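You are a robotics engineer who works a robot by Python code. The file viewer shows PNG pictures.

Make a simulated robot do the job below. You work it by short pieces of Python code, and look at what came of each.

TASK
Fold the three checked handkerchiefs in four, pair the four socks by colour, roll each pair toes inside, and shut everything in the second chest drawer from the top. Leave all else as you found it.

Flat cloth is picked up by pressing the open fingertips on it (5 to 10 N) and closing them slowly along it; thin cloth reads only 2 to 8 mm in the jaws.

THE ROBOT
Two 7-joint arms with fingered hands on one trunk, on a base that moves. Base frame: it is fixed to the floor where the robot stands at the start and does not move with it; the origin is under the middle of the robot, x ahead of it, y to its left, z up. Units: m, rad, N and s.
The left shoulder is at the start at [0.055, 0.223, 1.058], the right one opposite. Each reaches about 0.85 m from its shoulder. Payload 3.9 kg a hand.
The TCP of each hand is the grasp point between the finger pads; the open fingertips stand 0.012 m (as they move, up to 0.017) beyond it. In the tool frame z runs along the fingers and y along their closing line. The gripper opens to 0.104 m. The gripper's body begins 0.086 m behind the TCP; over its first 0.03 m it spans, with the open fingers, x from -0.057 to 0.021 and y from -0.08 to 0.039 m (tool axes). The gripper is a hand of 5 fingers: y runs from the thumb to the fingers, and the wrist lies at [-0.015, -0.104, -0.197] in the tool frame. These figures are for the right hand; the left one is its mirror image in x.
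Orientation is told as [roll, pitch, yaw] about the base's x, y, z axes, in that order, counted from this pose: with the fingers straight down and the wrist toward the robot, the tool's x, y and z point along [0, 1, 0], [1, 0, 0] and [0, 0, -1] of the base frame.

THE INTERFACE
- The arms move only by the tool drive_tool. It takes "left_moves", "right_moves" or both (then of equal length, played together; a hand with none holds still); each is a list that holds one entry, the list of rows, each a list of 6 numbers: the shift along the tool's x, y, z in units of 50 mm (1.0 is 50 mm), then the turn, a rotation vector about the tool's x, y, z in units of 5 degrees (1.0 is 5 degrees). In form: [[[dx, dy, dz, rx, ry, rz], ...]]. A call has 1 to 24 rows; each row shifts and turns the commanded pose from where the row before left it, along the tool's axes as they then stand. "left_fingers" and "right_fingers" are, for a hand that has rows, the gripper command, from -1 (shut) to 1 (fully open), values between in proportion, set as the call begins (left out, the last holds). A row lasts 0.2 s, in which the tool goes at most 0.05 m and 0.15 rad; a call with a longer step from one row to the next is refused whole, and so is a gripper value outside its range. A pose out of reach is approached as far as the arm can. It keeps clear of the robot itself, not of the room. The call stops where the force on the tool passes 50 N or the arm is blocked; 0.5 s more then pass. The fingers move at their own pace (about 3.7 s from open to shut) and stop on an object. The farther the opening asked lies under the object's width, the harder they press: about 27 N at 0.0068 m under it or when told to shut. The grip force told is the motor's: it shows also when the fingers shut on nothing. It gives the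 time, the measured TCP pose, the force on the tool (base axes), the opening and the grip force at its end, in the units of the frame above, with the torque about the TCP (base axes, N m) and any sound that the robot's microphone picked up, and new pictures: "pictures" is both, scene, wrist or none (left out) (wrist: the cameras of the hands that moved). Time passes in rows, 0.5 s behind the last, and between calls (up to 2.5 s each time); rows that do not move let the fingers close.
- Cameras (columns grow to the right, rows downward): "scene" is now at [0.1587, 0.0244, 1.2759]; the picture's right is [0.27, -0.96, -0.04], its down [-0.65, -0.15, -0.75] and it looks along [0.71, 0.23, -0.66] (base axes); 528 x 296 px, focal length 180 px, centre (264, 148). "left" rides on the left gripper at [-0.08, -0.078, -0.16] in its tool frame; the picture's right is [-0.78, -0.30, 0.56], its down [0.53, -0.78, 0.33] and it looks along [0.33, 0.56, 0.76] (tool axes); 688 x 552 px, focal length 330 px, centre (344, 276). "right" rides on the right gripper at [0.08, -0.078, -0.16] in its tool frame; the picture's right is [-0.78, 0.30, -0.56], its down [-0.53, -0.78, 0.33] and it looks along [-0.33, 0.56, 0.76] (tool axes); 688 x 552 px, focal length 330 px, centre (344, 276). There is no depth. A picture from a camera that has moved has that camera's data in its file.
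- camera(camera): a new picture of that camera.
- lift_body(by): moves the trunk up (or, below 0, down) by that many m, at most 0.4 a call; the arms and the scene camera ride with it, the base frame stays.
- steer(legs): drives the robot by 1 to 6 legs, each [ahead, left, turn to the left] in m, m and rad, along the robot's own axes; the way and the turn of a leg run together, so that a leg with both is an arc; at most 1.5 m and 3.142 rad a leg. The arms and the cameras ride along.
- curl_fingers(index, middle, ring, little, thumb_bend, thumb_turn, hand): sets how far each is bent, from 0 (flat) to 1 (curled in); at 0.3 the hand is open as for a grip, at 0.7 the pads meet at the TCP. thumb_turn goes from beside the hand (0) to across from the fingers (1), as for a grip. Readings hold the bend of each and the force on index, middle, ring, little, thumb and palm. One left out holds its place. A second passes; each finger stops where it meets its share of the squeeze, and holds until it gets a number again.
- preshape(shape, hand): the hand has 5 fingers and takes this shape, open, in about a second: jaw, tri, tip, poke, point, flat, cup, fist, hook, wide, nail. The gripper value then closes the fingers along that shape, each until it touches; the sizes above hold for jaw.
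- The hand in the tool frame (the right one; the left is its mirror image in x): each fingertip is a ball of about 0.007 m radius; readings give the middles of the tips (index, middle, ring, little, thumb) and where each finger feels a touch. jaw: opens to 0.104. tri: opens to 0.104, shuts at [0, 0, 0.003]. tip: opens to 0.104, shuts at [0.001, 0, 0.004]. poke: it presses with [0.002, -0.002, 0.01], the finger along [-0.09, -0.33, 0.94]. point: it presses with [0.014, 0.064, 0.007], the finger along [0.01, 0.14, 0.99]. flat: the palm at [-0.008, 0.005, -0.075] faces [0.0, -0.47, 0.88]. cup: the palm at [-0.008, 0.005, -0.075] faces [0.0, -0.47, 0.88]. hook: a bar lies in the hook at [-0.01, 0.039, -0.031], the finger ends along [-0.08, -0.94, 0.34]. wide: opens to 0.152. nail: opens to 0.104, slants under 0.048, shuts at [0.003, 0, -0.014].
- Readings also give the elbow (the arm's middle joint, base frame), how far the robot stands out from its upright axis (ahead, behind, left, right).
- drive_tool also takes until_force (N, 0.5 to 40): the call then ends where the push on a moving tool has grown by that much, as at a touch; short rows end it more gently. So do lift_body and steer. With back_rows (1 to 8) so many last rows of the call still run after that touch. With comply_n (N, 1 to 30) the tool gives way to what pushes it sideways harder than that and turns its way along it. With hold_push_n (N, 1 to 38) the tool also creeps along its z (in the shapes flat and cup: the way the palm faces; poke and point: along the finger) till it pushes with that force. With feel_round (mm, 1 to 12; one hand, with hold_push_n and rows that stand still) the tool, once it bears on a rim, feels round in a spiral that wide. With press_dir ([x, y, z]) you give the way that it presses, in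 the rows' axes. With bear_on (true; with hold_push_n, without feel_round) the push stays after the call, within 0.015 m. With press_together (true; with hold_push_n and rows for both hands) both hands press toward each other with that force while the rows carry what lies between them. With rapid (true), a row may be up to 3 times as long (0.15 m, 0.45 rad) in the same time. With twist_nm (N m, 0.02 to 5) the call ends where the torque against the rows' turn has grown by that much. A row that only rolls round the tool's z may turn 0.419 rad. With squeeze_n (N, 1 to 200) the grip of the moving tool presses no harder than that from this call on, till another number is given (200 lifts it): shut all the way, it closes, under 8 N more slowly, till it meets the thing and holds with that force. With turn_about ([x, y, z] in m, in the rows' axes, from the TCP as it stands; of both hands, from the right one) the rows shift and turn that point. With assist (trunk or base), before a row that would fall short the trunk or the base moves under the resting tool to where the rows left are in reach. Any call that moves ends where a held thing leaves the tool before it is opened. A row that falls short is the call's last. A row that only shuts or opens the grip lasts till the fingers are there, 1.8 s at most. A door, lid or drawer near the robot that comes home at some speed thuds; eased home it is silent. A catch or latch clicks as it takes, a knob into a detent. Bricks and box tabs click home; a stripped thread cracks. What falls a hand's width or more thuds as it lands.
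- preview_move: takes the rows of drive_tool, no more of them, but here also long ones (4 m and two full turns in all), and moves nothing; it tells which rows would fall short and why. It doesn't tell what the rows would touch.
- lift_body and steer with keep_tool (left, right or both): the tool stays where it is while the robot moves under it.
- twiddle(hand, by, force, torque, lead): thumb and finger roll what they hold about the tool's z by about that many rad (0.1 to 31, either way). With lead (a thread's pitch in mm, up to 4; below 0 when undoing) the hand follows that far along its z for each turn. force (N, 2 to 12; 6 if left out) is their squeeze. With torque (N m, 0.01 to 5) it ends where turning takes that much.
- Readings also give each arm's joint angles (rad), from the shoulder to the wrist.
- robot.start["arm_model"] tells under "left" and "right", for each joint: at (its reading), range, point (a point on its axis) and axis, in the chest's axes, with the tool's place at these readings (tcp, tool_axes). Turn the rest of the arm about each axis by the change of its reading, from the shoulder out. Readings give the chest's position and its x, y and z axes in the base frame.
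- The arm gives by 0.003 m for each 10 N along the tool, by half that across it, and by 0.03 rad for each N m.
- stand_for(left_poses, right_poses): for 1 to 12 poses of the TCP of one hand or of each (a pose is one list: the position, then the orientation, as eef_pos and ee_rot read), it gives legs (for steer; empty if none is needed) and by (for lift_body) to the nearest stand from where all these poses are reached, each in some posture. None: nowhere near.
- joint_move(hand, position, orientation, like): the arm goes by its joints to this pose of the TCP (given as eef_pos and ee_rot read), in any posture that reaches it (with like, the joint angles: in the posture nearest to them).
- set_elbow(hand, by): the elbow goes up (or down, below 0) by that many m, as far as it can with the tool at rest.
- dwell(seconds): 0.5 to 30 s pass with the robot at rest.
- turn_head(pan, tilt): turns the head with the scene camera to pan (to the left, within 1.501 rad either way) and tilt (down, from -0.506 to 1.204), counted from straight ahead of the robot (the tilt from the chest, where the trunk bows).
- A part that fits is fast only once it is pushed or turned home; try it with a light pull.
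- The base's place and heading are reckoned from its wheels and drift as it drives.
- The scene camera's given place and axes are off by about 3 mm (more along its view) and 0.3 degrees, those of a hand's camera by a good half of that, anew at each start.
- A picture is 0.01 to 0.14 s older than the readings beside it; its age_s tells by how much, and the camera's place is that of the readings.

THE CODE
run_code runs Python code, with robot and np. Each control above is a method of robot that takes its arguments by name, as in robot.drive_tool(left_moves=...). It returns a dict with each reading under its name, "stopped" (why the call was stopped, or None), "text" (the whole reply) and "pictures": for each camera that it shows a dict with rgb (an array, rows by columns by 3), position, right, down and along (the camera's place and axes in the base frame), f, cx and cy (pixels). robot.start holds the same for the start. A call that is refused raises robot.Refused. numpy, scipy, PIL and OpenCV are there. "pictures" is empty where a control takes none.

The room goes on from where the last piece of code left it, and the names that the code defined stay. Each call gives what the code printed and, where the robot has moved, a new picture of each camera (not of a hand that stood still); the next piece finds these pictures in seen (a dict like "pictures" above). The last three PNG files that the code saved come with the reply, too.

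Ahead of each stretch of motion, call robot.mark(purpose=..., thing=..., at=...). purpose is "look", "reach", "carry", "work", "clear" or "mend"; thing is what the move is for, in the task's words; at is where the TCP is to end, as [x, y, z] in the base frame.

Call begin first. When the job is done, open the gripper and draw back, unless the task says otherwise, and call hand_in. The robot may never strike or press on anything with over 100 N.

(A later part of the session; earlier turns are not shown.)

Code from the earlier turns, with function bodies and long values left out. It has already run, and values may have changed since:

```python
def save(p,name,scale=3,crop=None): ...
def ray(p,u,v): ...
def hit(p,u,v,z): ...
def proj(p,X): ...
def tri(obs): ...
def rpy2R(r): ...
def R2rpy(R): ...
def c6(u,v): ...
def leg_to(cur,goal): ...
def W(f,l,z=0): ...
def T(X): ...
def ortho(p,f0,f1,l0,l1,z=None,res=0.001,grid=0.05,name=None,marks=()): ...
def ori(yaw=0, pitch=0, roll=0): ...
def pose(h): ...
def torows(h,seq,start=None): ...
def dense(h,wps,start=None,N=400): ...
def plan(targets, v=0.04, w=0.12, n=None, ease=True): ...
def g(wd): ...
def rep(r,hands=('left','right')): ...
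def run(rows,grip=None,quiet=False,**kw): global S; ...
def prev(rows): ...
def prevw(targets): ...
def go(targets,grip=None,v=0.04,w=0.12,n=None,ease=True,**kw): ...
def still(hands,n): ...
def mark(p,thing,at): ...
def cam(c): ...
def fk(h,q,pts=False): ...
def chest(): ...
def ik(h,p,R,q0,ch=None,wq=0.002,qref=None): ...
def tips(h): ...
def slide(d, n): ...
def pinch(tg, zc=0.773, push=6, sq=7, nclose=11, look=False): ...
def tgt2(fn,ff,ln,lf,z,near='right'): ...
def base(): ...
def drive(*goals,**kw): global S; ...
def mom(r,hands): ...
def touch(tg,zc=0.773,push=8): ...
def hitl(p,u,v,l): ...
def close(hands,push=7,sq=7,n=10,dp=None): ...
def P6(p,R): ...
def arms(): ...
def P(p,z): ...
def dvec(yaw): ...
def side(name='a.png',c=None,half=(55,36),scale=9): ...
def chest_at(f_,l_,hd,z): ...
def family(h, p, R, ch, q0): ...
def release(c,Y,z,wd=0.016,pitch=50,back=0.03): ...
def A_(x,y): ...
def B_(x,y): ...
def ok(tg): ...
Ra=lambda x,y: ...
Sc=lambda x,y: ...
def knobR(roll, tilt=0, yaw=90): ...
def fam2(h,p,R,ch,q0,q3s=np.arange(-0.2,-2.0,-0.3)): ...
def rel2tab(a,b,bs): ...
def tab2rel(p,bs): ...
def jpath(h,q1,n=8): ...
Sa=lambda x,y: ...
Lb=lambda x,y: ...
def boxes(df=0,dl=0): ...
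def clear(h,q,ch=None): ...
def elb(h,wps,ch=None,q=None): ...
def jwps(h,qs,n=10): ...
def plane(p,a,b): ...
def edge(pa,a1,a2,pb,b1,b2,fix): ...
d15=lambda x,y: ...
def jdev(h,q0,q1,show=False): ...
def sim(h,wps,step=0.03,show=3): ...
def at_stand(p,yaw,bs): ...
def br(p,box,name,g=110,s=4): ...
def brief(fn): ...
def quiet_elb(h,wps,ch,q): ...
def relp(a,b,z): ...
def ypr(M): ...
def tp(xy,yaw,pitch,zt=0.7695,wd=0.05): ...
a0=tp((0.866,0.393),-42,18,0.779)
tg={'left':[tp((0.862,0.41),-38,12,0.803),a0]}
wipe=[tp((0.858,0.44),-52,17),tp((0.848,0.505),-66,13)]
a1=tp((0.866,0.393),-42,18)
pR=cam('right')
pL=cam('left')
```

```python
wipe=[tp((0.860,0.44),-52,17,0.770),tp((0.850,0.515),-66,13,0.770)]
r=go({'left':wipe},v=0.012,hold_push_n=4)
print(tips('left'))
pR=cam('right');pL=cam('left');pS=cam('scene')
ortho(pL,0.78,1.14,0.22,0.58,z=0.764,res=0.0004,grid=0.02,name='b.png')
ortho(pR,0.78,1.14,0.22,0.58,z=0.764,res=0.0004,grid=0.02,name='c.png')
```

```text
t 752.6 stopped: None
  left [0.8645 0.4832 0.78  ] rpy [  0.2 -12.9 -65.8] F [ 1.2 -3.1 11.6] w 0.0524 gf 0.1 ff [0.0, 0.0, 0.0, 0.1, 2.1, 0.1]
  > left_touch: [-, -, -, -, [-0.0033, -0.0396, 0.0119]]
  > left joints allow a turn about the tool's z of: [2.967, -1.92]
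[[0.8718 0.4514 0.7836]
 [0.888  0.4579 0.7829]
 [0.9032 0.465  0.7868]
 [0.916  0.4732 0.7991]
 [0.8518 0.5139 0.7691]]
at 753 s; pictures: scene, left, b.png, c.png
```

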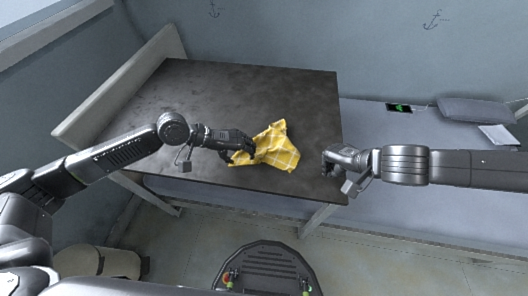

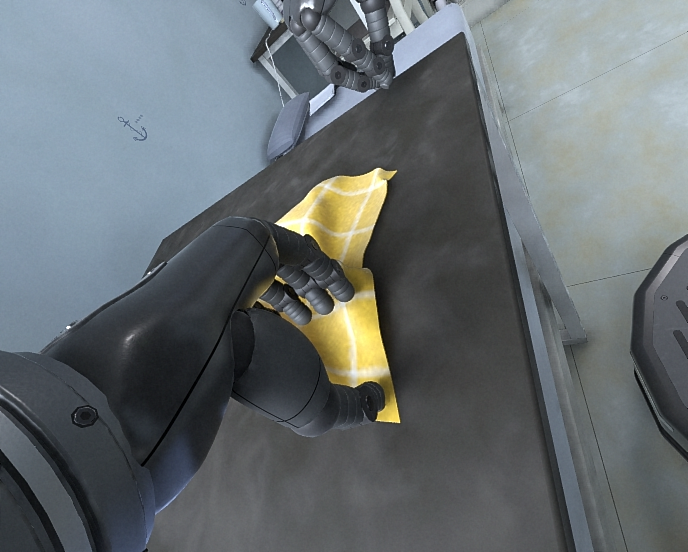

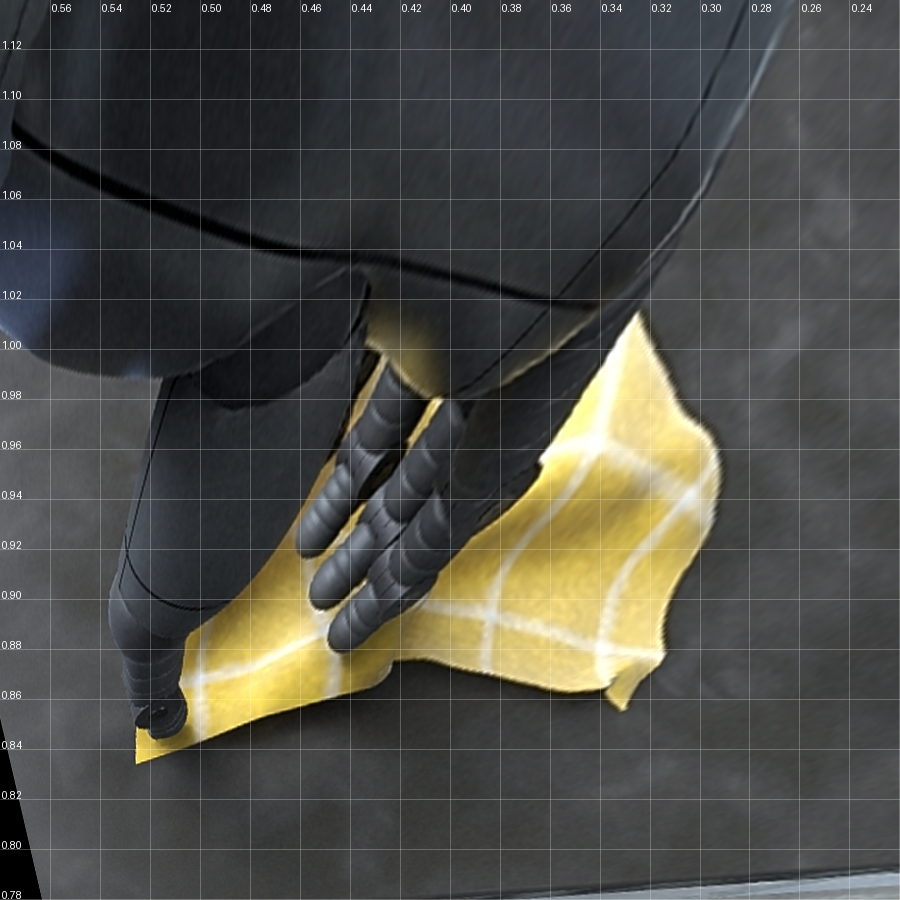

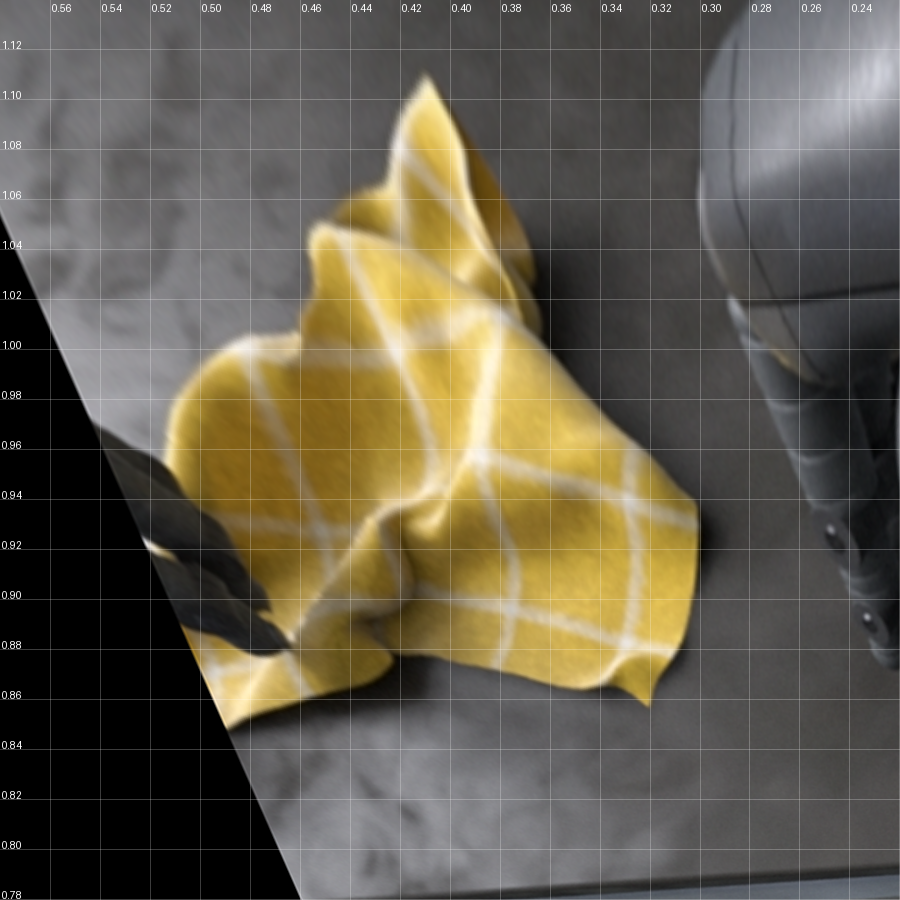

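```python
lv=tp((0.852,0.514),-66,0.0,0.7693,wd=0.0524)
rows=plan({'left':[lv]},n=4)
rows['left']=list(rows['left'])+[[0.]*6]*2
mark('mend','yellow handkerchief: take its left corner',lv[0])
r=run(rows,hold_push_n=7)
mom(r,['left']);print(tips('left'))
pL=cam('left');save(pL,'a.png',2.5,crop=(250,150,650,520))
```

```text
t 754.7 stopped: None
  left [0.8656 0.4841 0.7717] rpy [  0.   -0.4 -66.1] F [ 0.2 -0.5  6.1] w 0.0393 gf 1.1 ff [0.0, 0.1, 0.1, 0.0, 0.1, 0.0]
  > left_mean force: [-0.36, -0.41, 5.0]
  > right_mean force: [0.75, -0.25, 0.41]
  > left joints allow a turn about the tool's z of: [2.967, -1.745]
  left Fz 6.1 M tool [-0.14 -0.06  0.01] tip z [0.7678 0.7678 0.7723 0.7842 0.7698]
[[0.8697 0.4588 0.7678]
 [0.8863 0.465  0.7678]
 [0.8997 0.4768 0.7723]
 [0.9143 0.4807 0.7842]
 [0.8551 0.5079 0.7698]]
at 755 s; pictures: scene, left, a.png
```

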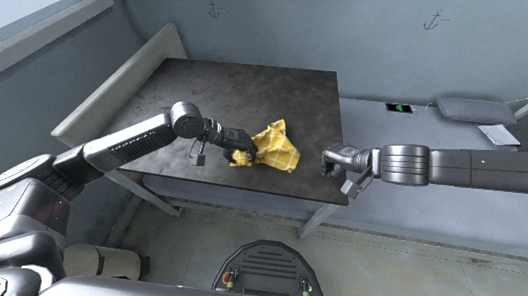

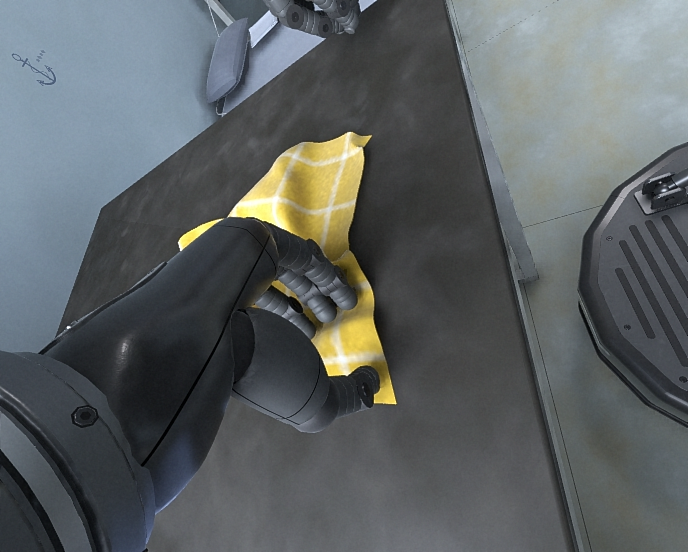

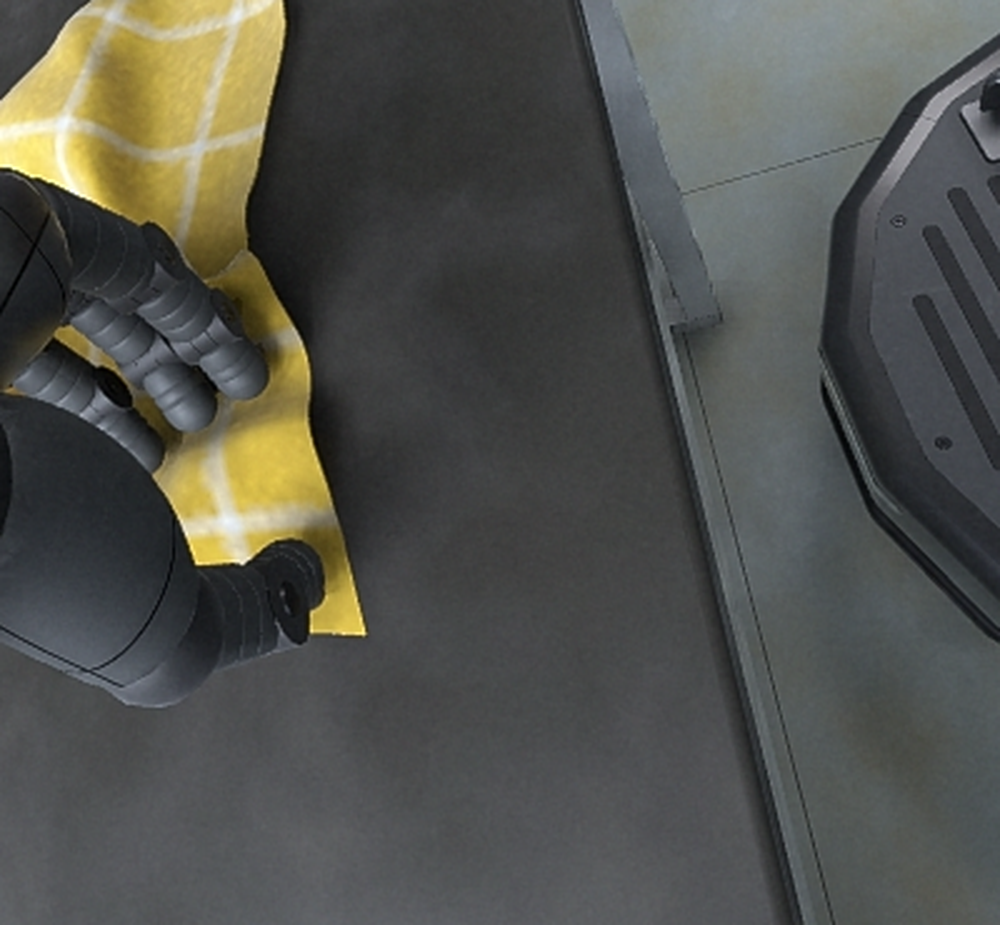

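```python
r=close(['left'],push=7,sq=7,n=10,dp={'left':-0.5})
r=go({'left':[((0.863,0.492,0.793),ori(-68,0))]},v=0.008)
pR=cam('right');pL=cam('left')
save(pL,'a.png',2.5,crop=(250,110,650,480));save(pR,'b.png',3,crop=(60,0,420,260))
```

```text
t 759.4 stopped: None
  left [0.8662 0.484  0.7709] rpy [  0.1   0.1 -66. ] F [ 0.7 -1.2  5.9] w 0.0109 gf 6.8 ff [0.0, 0.0, 0.0, 0.0, 0.1, 0.0]
  > left_mean force: [-1.1, -0.56, 6.34]
  > right_mean force: [0.72, -0.23, 0.44]
  > left joints allow a turn about the tool's z of: [2.967, -1.745]
left [[-0.0068, 0.0081, 0.0034], [0.0106, 0.0095, 0.0033], [-0.0005, -0.0072, 0.0001]]
t 760.8 stopped: None
  left [0.8618 0.4931 0.7892] rpy [ -0.4   0.2 -68.2] F [0.7 0.2 0.3] w 0.0095 gf 6.9 ff [0.0, 0.0, 0.0, 0.0, 0.0, 0.1]
  > left joints allow a turn about the tool's z of: [2.967, -1.745]
at 761 s; pictures: scene, left, a.png, b.png
```

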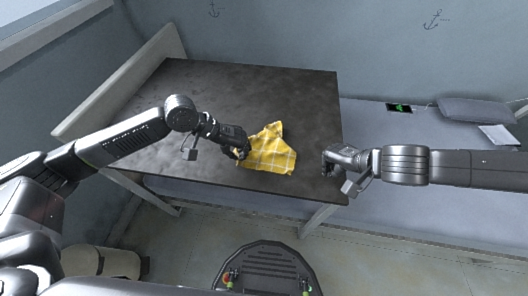

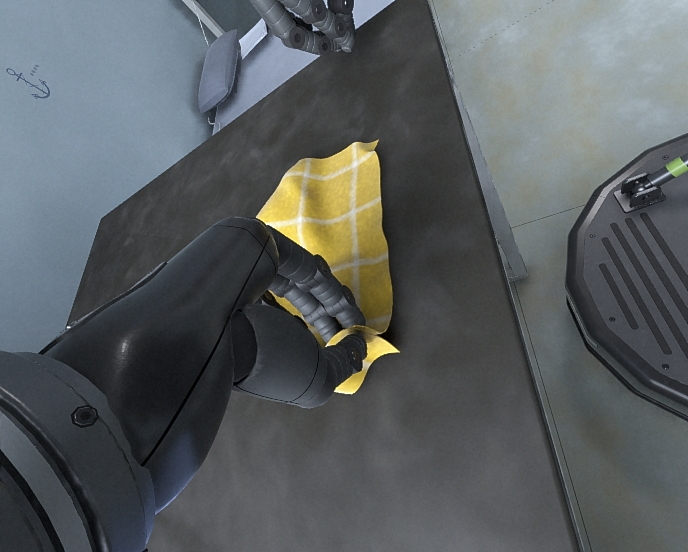

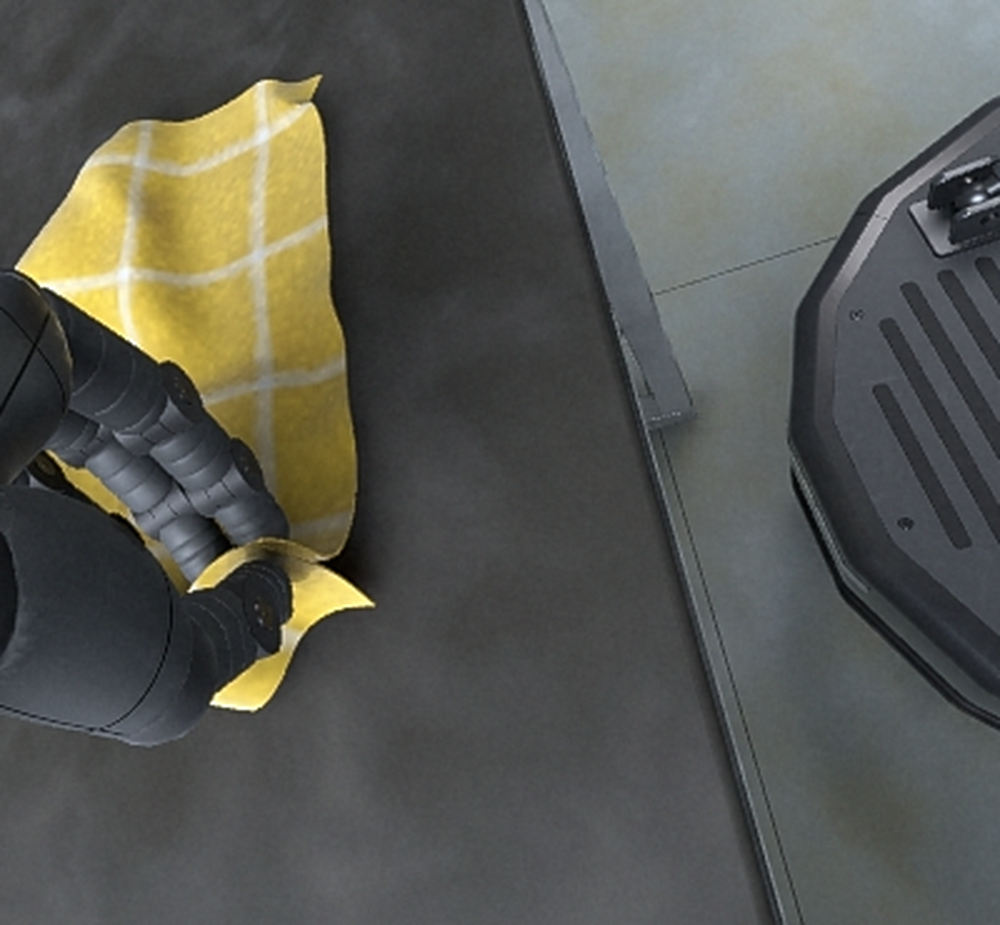

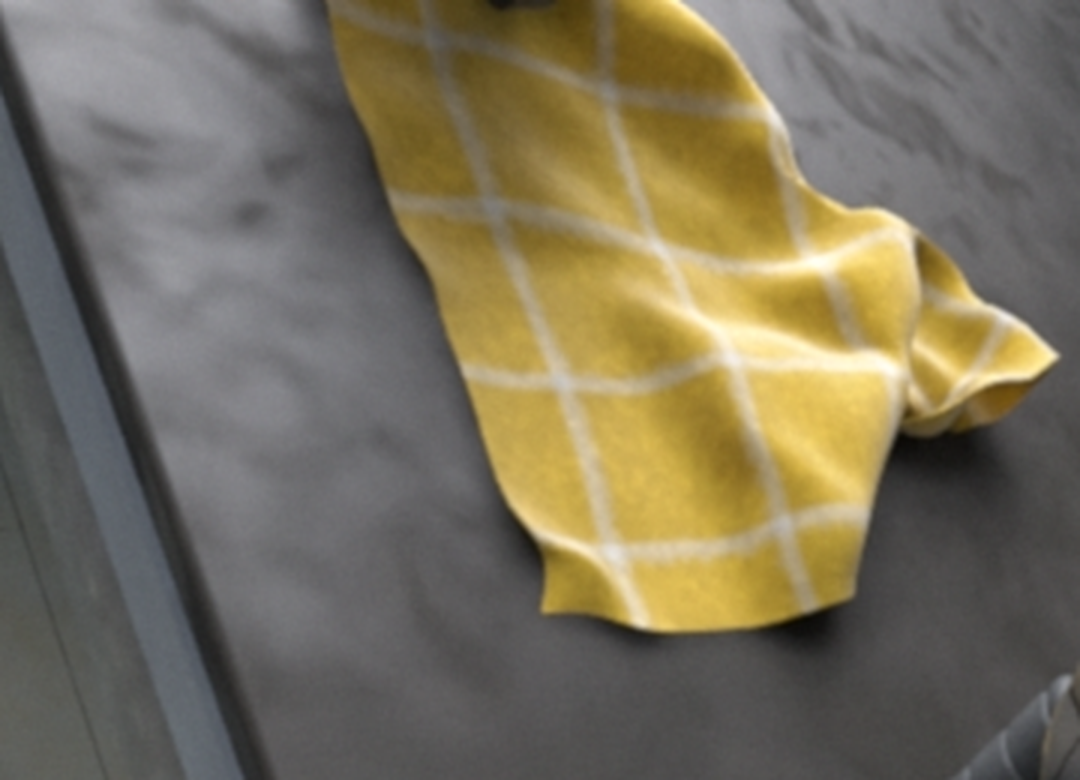

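```python
ortho(pR,0.80,1.02,0.26,0.52,z=0.763,res=0.0003,grid=0.02,name='b.png')
ortho(pL,0.80,1.02,0.26,0.52,z=0.763,res=0.0003,grid=0.02,name='a.png')
X,e=tri([(pL,378.5,140),(pR,60+542/3,612/3)]);print(T(X),e)
```

```text
[0.8524 0.322  0.7592] [array([-0.4,  0. ]), array([-0.5,  0.1])]
at 761 s; pictures: b.png, a.png
```

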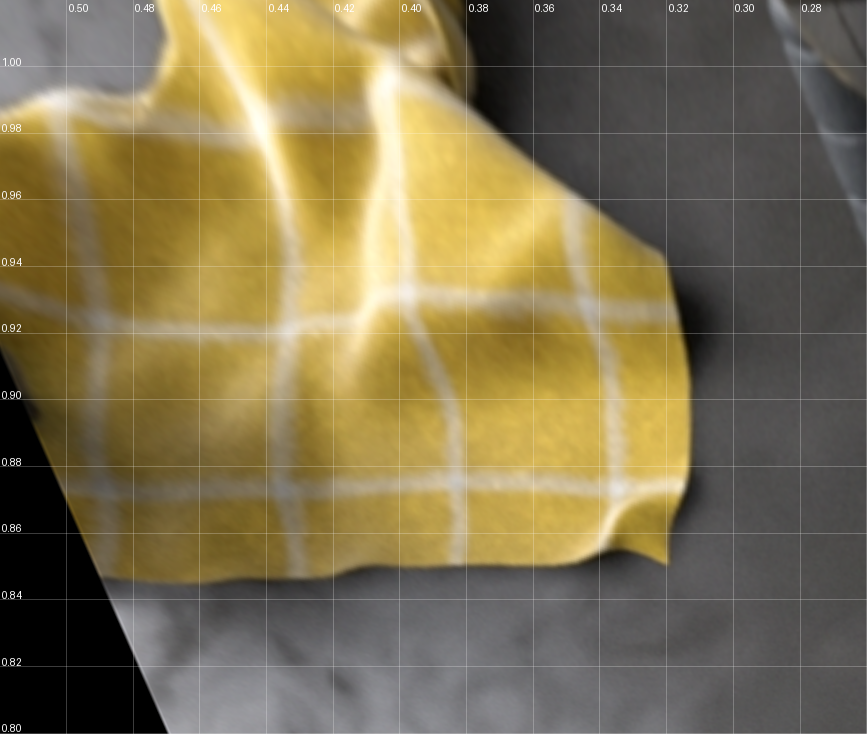

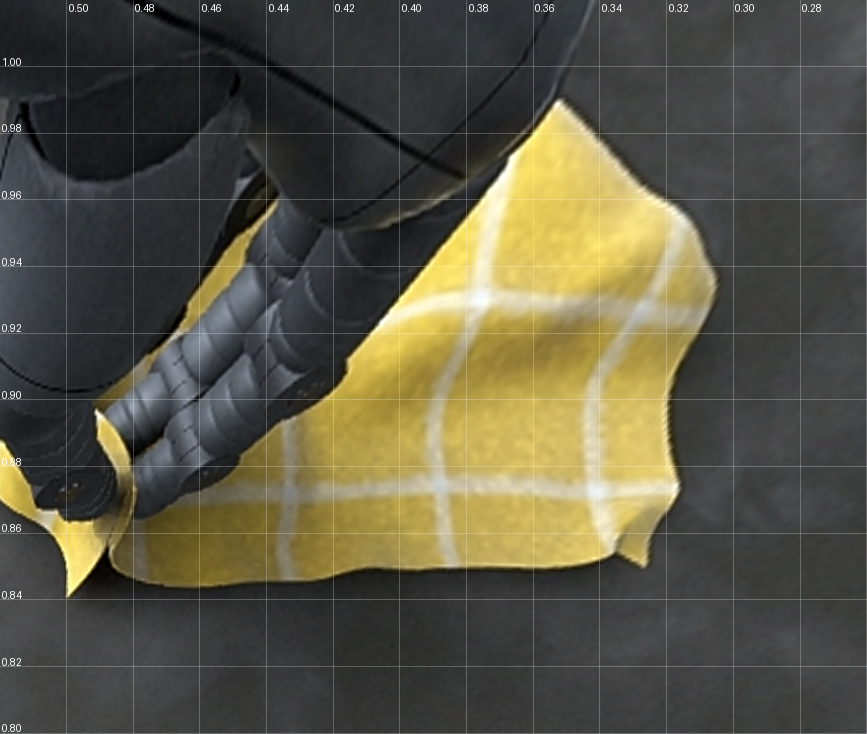

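```python
RRp=ori(84,0.0);pRp=(0.868,0.3565)
tg={'right':[((0.868,0.27,0.81),ori(62,0)),((0.868,0.345,0.80),ori(81,0)),((*pRp,0.781),RRp)]}
print(ok(tg))
assert ok(tg)
mark('mend','yellow handkerchief: take its right corner',(*pRp,0.773))
r=go(tg,grip={'right':0.046},v=0.022)
r=touch({'right':(pRp,RRp)},zc=0.7725,push=7)
print(tips('right'))
pR=cam('right');pL=cam('left')
save(pR,'a.png',3,crop=(180,200,470,470));save(pL,'b.png',3,crop=(230,60,480,400))
```

```text
True
t 765.3 stopped: None
  right [0.8675 0.3567 0.7804] rpy [ 0.2  0.  84.2] F [-0.1  0.8  0.7] w 0.0461 gf 0.1 ff [0.0, 0.0, 0.1, 0.0, 0.1, 0.1]
  > right joints allow a turn about the tool's z of: [0.0, 0.0]
t 766.7 stopped: None
  right [0.8679 0.3574 0.7723] rpy [-0.4  0.1 84.2] F [-1.4 -0.4  7.7] w 0.0469 gf 0.0 ff [0.2, 0.1, 0.0, 0.0, 0.0, 0.0]
  > left_mean force: [0.25, -0.53, 0.39]
  > right_mean force: [-0.13, 1.1, 9.92]
  > right joints allow a turn about the tool's z of: [0.0, 0.0]
  right Fz 7.7 M tool [ 0.19 -0.03 -0.02] tip z [0.7678 0.768  0.7712 0.7844 0.7692]
[[0.8645 0.3877 0.7678]
 [0.8815 0.3868 0.768 ]
 [0.8994 0.3854 0.7712]
 [0.9137 0.386  0.7844]
 [0.865  0.3258 0.7692]]
at 767 s; pictures: scene, right, a.png, b.png
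```

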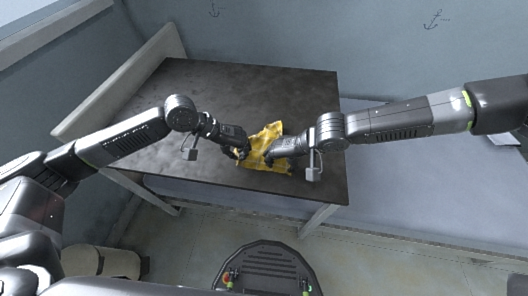

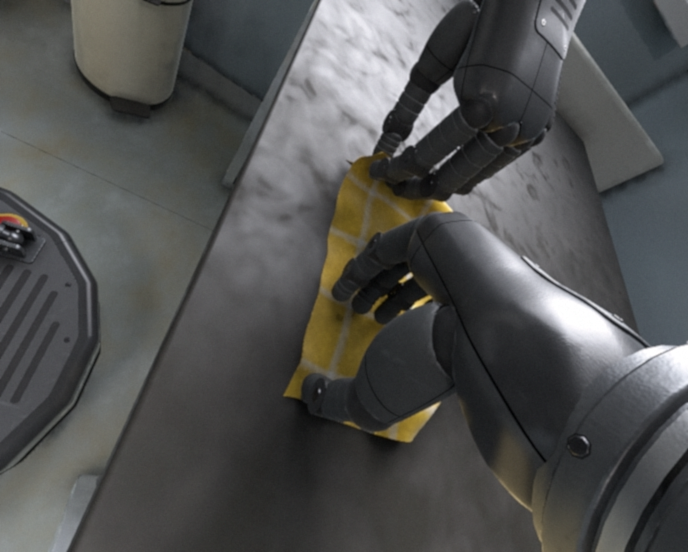

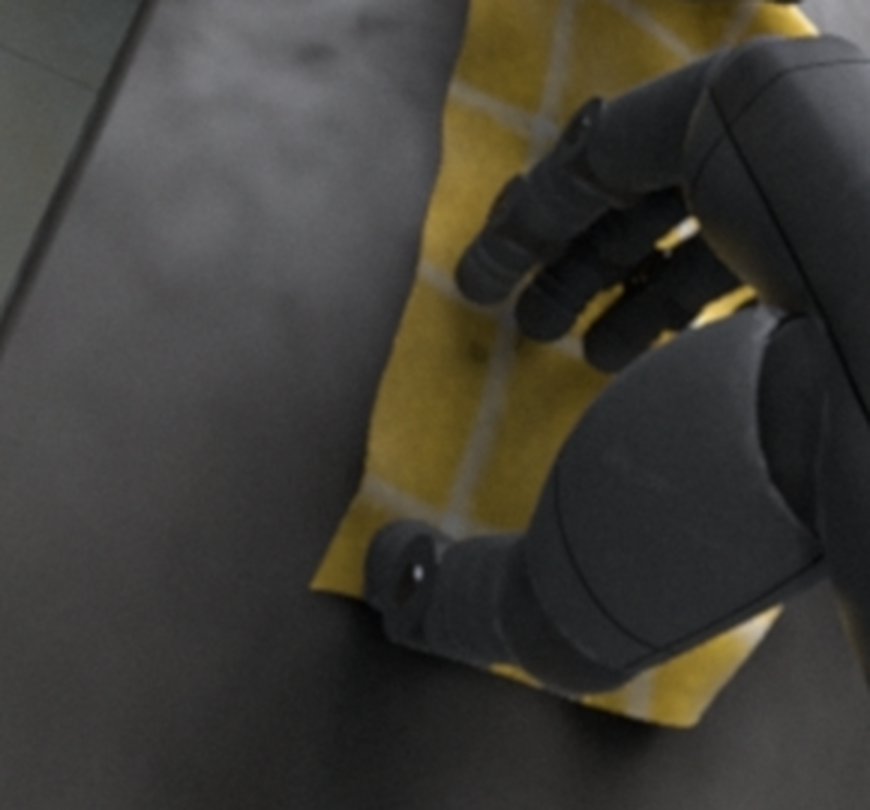

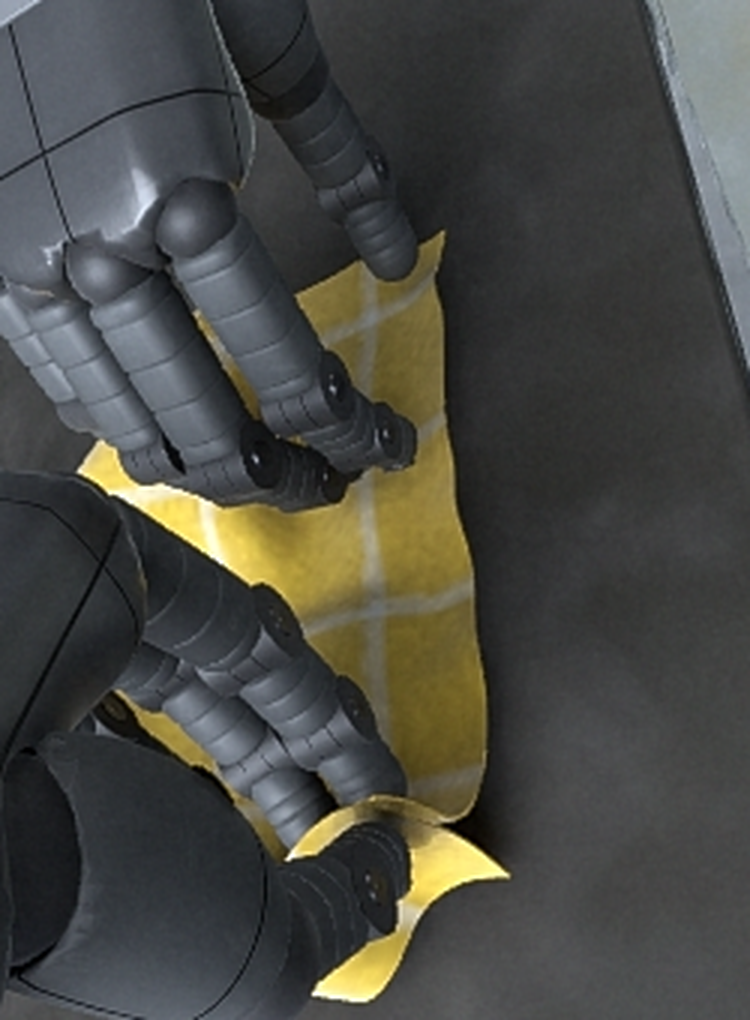

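```python
tg={'left':[((0.863,0.469,0.786),ori(-74,22))]}
assert ok(tg)
r=go(tg,v=0.012)
r=close(['right'],push=7,sq=7,n=10,dp={'right':1.0})
r=go({'right':[((0.866,0.352,0.793),ori(86,5))]},v=0.008)
pR=cam('right');pL=cam('left')
save(pR,'a.png',3,crop=(180,130,480,450));save(pL,'b.png',3,crop=(230,100,480,420))
```

```text
t 769.0 stopped: None
  left [0.8635 0.4688 0.787 ] rpy [  0.1 -21.9 -74.2] F [ 0.2 -0.3  0.9] w 0.0095 gf 7.5 ff [0.0, 0.0, 0.0, 0.1, 0.1, 0.0]
  > right_touch: [[0.0091, 0.0329, 0.0117], -, -, -, -]
  > left joints allow a turn about the tool's z of: [2.793, -2.967]
t 771.6 stopped: None
  right [0.8678 0.3574 0.7732] rpy [-0.2 -0.8 83.9] F [-0.6 -0.5  7.2] w 0.0 gf 6.9 ff [0.0, 0.1, 0.1, 0.0, 0.1, 0.0]
  > left_mean force: [-0.21, -0.12, 0.74]
  > right_mean force: [-1.01, 0.49, 7.41]
  > right joints allow a turn about the tool's z of: [0.0, 0.0]
right [[0.0065, 0.0029, 0.0036], [-0.0116, 0.0026, 0.0036], [-0.0006, -0.0101, 0.0034]]
t 772.9 stopped: None
  right [0.8666 0.351  0.79  ] rpy [-0.1 -4.9 86. ] F [-0.2  0.7  0.4] w 0.0 gf 7.1 ff [0.0, 0.0, 0.0, 0.1, 0.1, 0.0]
  > right joints allow a turn about the tool's z of: [0.0, 0.0]
at 773 s; pictures: scene, right, left, a.png, b.png
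```

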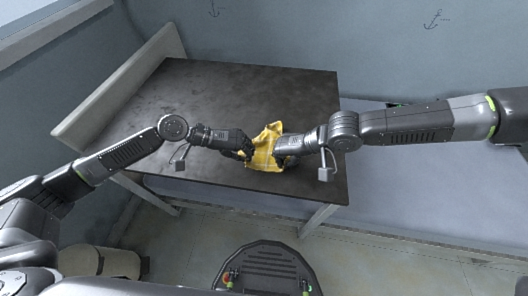

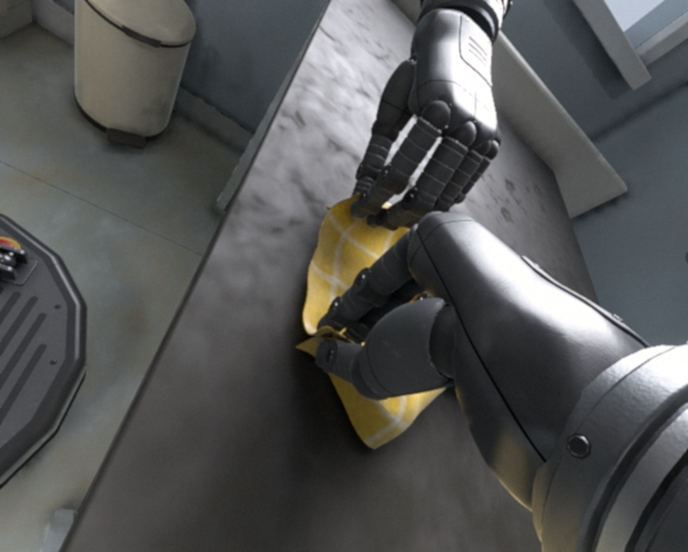

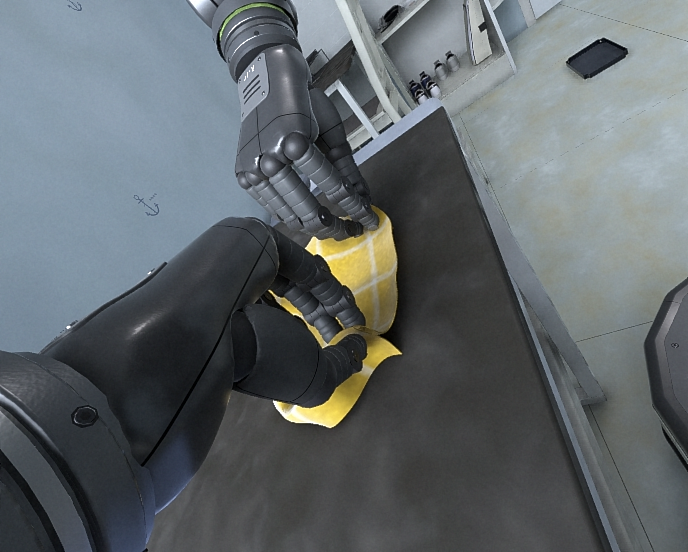

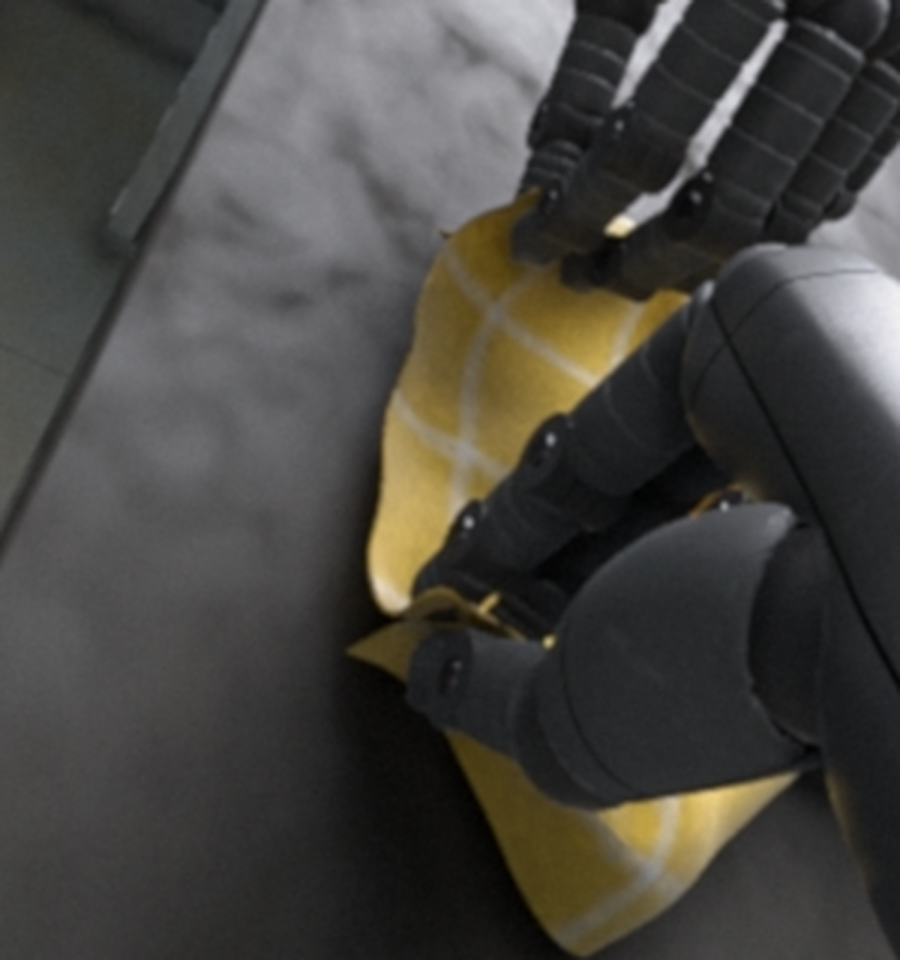

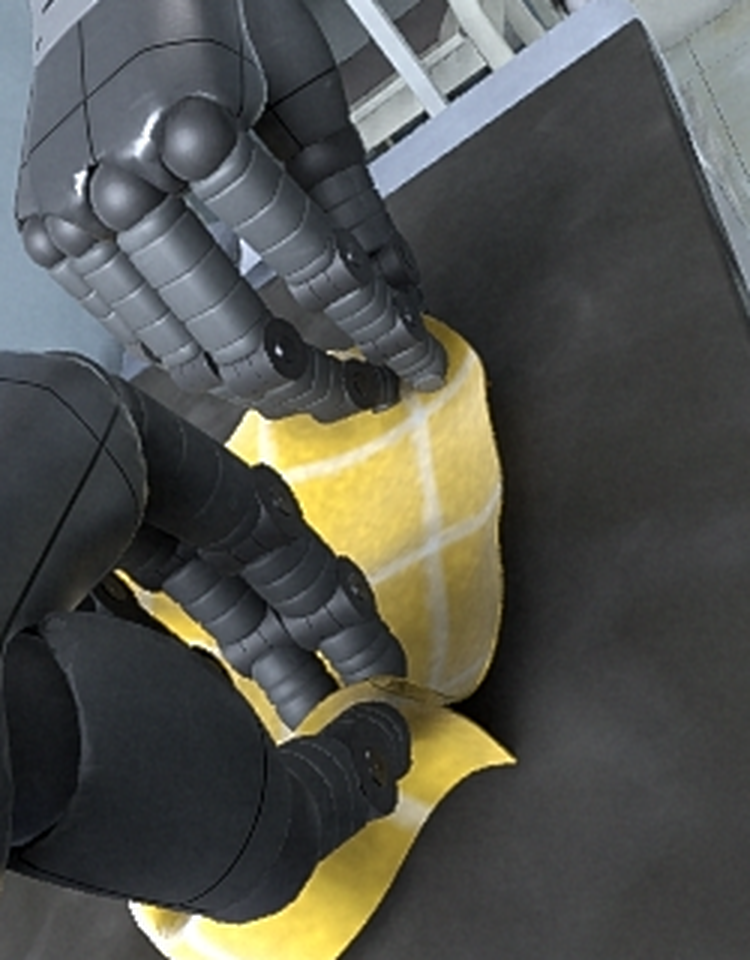

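```python
def both(f_,z_,gap=0.119,c_=0.41,pt=12,yw=82,df=0.0):
    return ((f_-0.002-df,c_+gap/2,z_),ori(-yw+4,pt)),((f_+0.002+df,c_-gap/2,z_),ori(yw+4,pt))
def path(lst):
    ws=[both(*a) if not isinstance(a,dict) else both(**a) for a in lst]
    return {'left':[w[0] for w in ws],'right':[w[1] for w in ws]}
tg=path([(0.875,0.86),(0.885,0.96),(0.87,1.045)])
print(ok(tg))
print(ok(path([(0.875,0.86),(0.885,0.96),(0.87,1.045),(0.86,1.0),(0.98,0.90),(1.0,0.86),(0.88,0.785)])))
elb('left',tg['left']);elb('right',tg['right'])
```

```text
True
True
  left [0.873 0.47  0.86 ] err 0.000 0.00 elbow [0.633 0.806 0.969] q [ 1.07  0.89 -0.96  1.95  1.75 -1.09 -0.65] (0.463, 'elbow', 'top')
  left [0.883 0.47  0.96 ] err 0.000 0.00 elbow [0.664 0.801 1.009] q [ 1.29  0.85 -0.9   1.92  1.86 -1.25 -0.52] (0.498, 'elbow', 'top')
  left [0.868 0.47  1.045] err 0.000 0.00 elbow [0.681 0.798 1.049] q [ 1.47  0.82 -0.84  1.9   1.96 -1.37 -0.39] (0.52, 'elbow', 'top')
  right [0.877 0.35  0.86 ] err 0.000 0.00 elbow [ 0.819 -0.075  1.124] q [ 1.87  0.74 -1.97  2.05  1.71 -0.41 -0.19] (0.762, 'cam', 'front')
  right [0.887 0.35  0.96 ] err 0.000 0.00 elbow [ 0.807 -0.083  1.158] q [ 2.    0.77 -1.8   2.02  1.96 -0.63 -0.26] (0.811, 'cam', 'front')
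  right [0.872 0.35  1.045] err 0.000 0.00 elbow [ 0.794 -0.084  1.193] q [ 2.14  0.77 -1.68  2.    2.11 -0.78 -0.21] (0.84, 'cam', 'front')
at 773 s; pictures: scene
```

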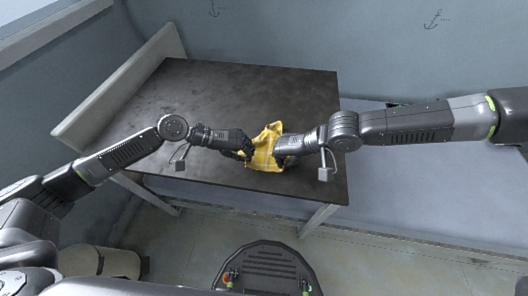

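```python
mark('mend','yellow handkerchief: hang it straight',(0.87,0.35,1.035))
r=go(path([(0.875,0.86),(0.885,0.96),(0.875,1.035)]),v=0.025)
pS=cam('scene');pR=cam('right');pL=cam('left')
save(pS,'a.png',6,crop=(170,40,340,200))
```

```text
t 775.9 stopped: None
  left [0.8731 0.4694 1.0349] rpy [  0.  -12.1 -77.6] F [ 0.5 -0.1  0.5] w 0.0095 gf 6.7 ff [0.1, 0.0, 0.0, 0.0, 0.0, 0.0]
  right [0.8778 0.3496 1.0349] rpy [  0.1 -12.4  86. ] F [-0.   0.5  0.4] w 0.0 gf 6.9 ff [0.0, 0.0, 0.0, 0.1, 0.0, 0.0]
  > left joints allow a turn about the tool's z of: [2.618, -3.84]
  > right joints allow a turn about the tool's z of: [3.491, -2.967]
at 776 s; pictures: scene, right, left, a.png
```

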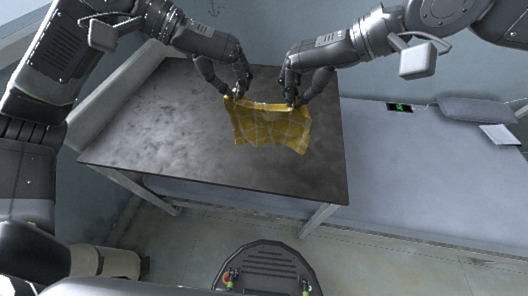

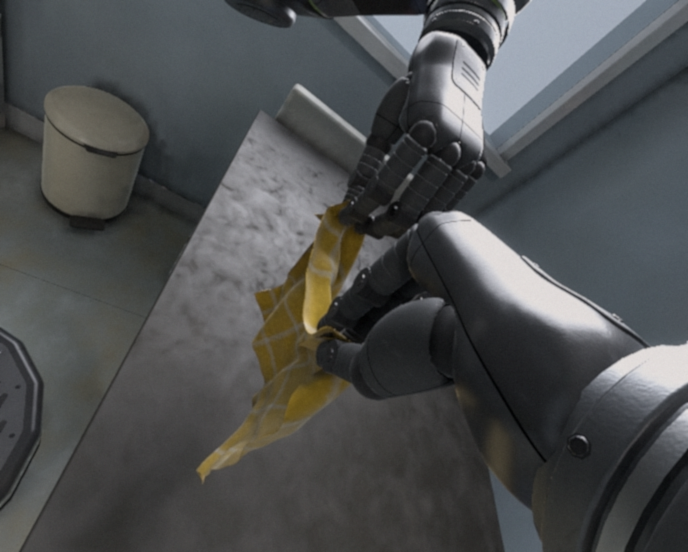

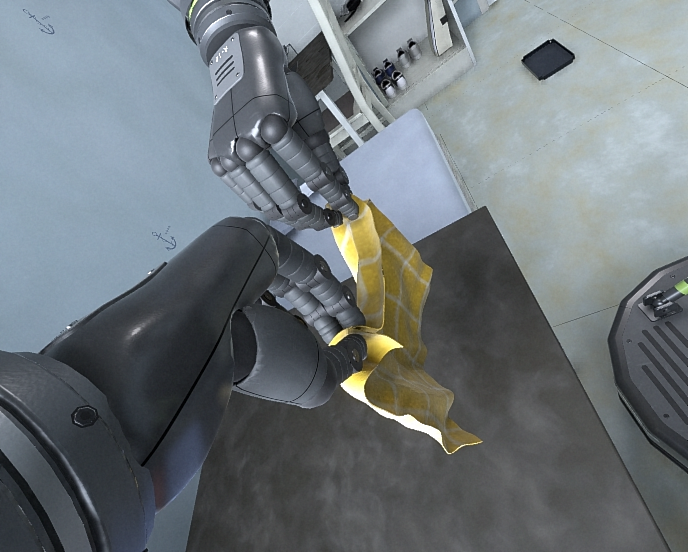

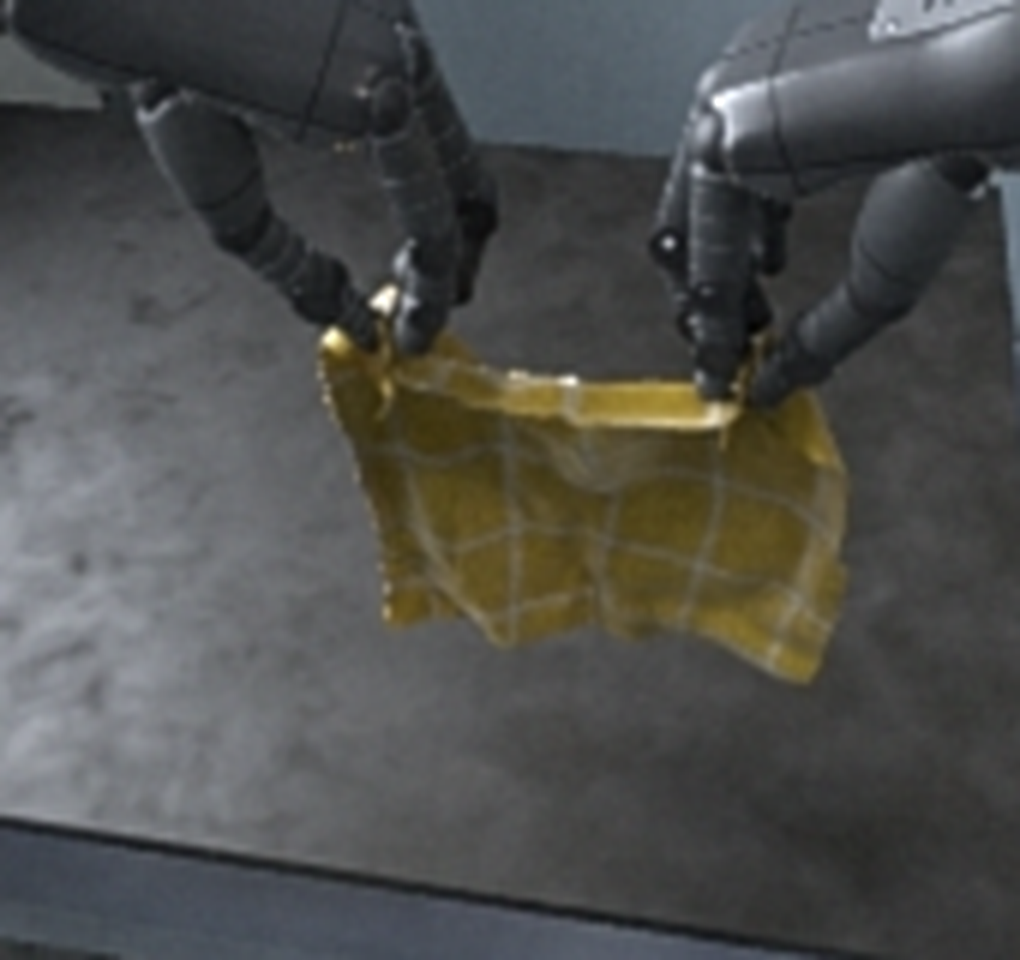

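```python
for nm,obs in {'left':[(pL,482,442),(pS,235,145),(pR,254,293)],'right':[(pR,203,484),(pS,304.7,153.8),(pL,431,266)]}.items():
    X,e=tri(obs);print(nm,T(X),e)
```

```text
left [0.8681 0.4952 0.8467] [array([-2.7, -1.3]), array([0.1, 1.9]), array([ 3.3, -1.6])]
right [0.8804 0.2936 0.8549] [array([-1.3, -2.2]), array([-0.1,  1.2]), array([-4., -0.])]
at 776 s; pictures: none, as the robot has not moved
```

```python
mark('work','fold the yellow handkerchief in half',(0.86,0.35,0.785))
tg=path([(0.845,0.985),(0.84,0.955),(0.875,0.925),(0.915,0.895),(0.96,0.862)])
assert ok(tg)
r=go(tg,v=0.016)
pS=cam('scene');pR=cam('right');pL=cam('left')
save(pS,'a.png',6,crop=(180,70,340,200))
ortho(pR,0.78,1.04,0.24,0.56,z=0.762,res=0.0004,grid=0.02,name='b.png')
ortho(pL,0.78,1.04,0.24,0.56,z=0.762,res=0.0004,grid=0.02,name='c.png')
```

```text
t 780.3 stopped: None
  left [0.9578 0.4689 0.8613] rpy [  0.2 -12.1 -78.3] F [ 0.1 -0.3  0.6] w 0.0095 gf 7.2 ff [0.0, 0.1, 0.0, 0.0, 0.0, 0.1]
  right [0.9616 0.3501 0.8621] rpy [  0.  -11.9  86. ] F [-0.5  0.4  0.7] w 0.0 gf 6.8 ff [0.1, 0.0, 0.1, 0.0, 0.1, 0.1]
  > left joints allow a turn about the tool's z of: [2.443, -3.491]
  > right joints allow a turn about the tool's z of: [0.175, -2.618]
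at 780 s; pictures: scene, right, left, a.png, b.png, c.png
```

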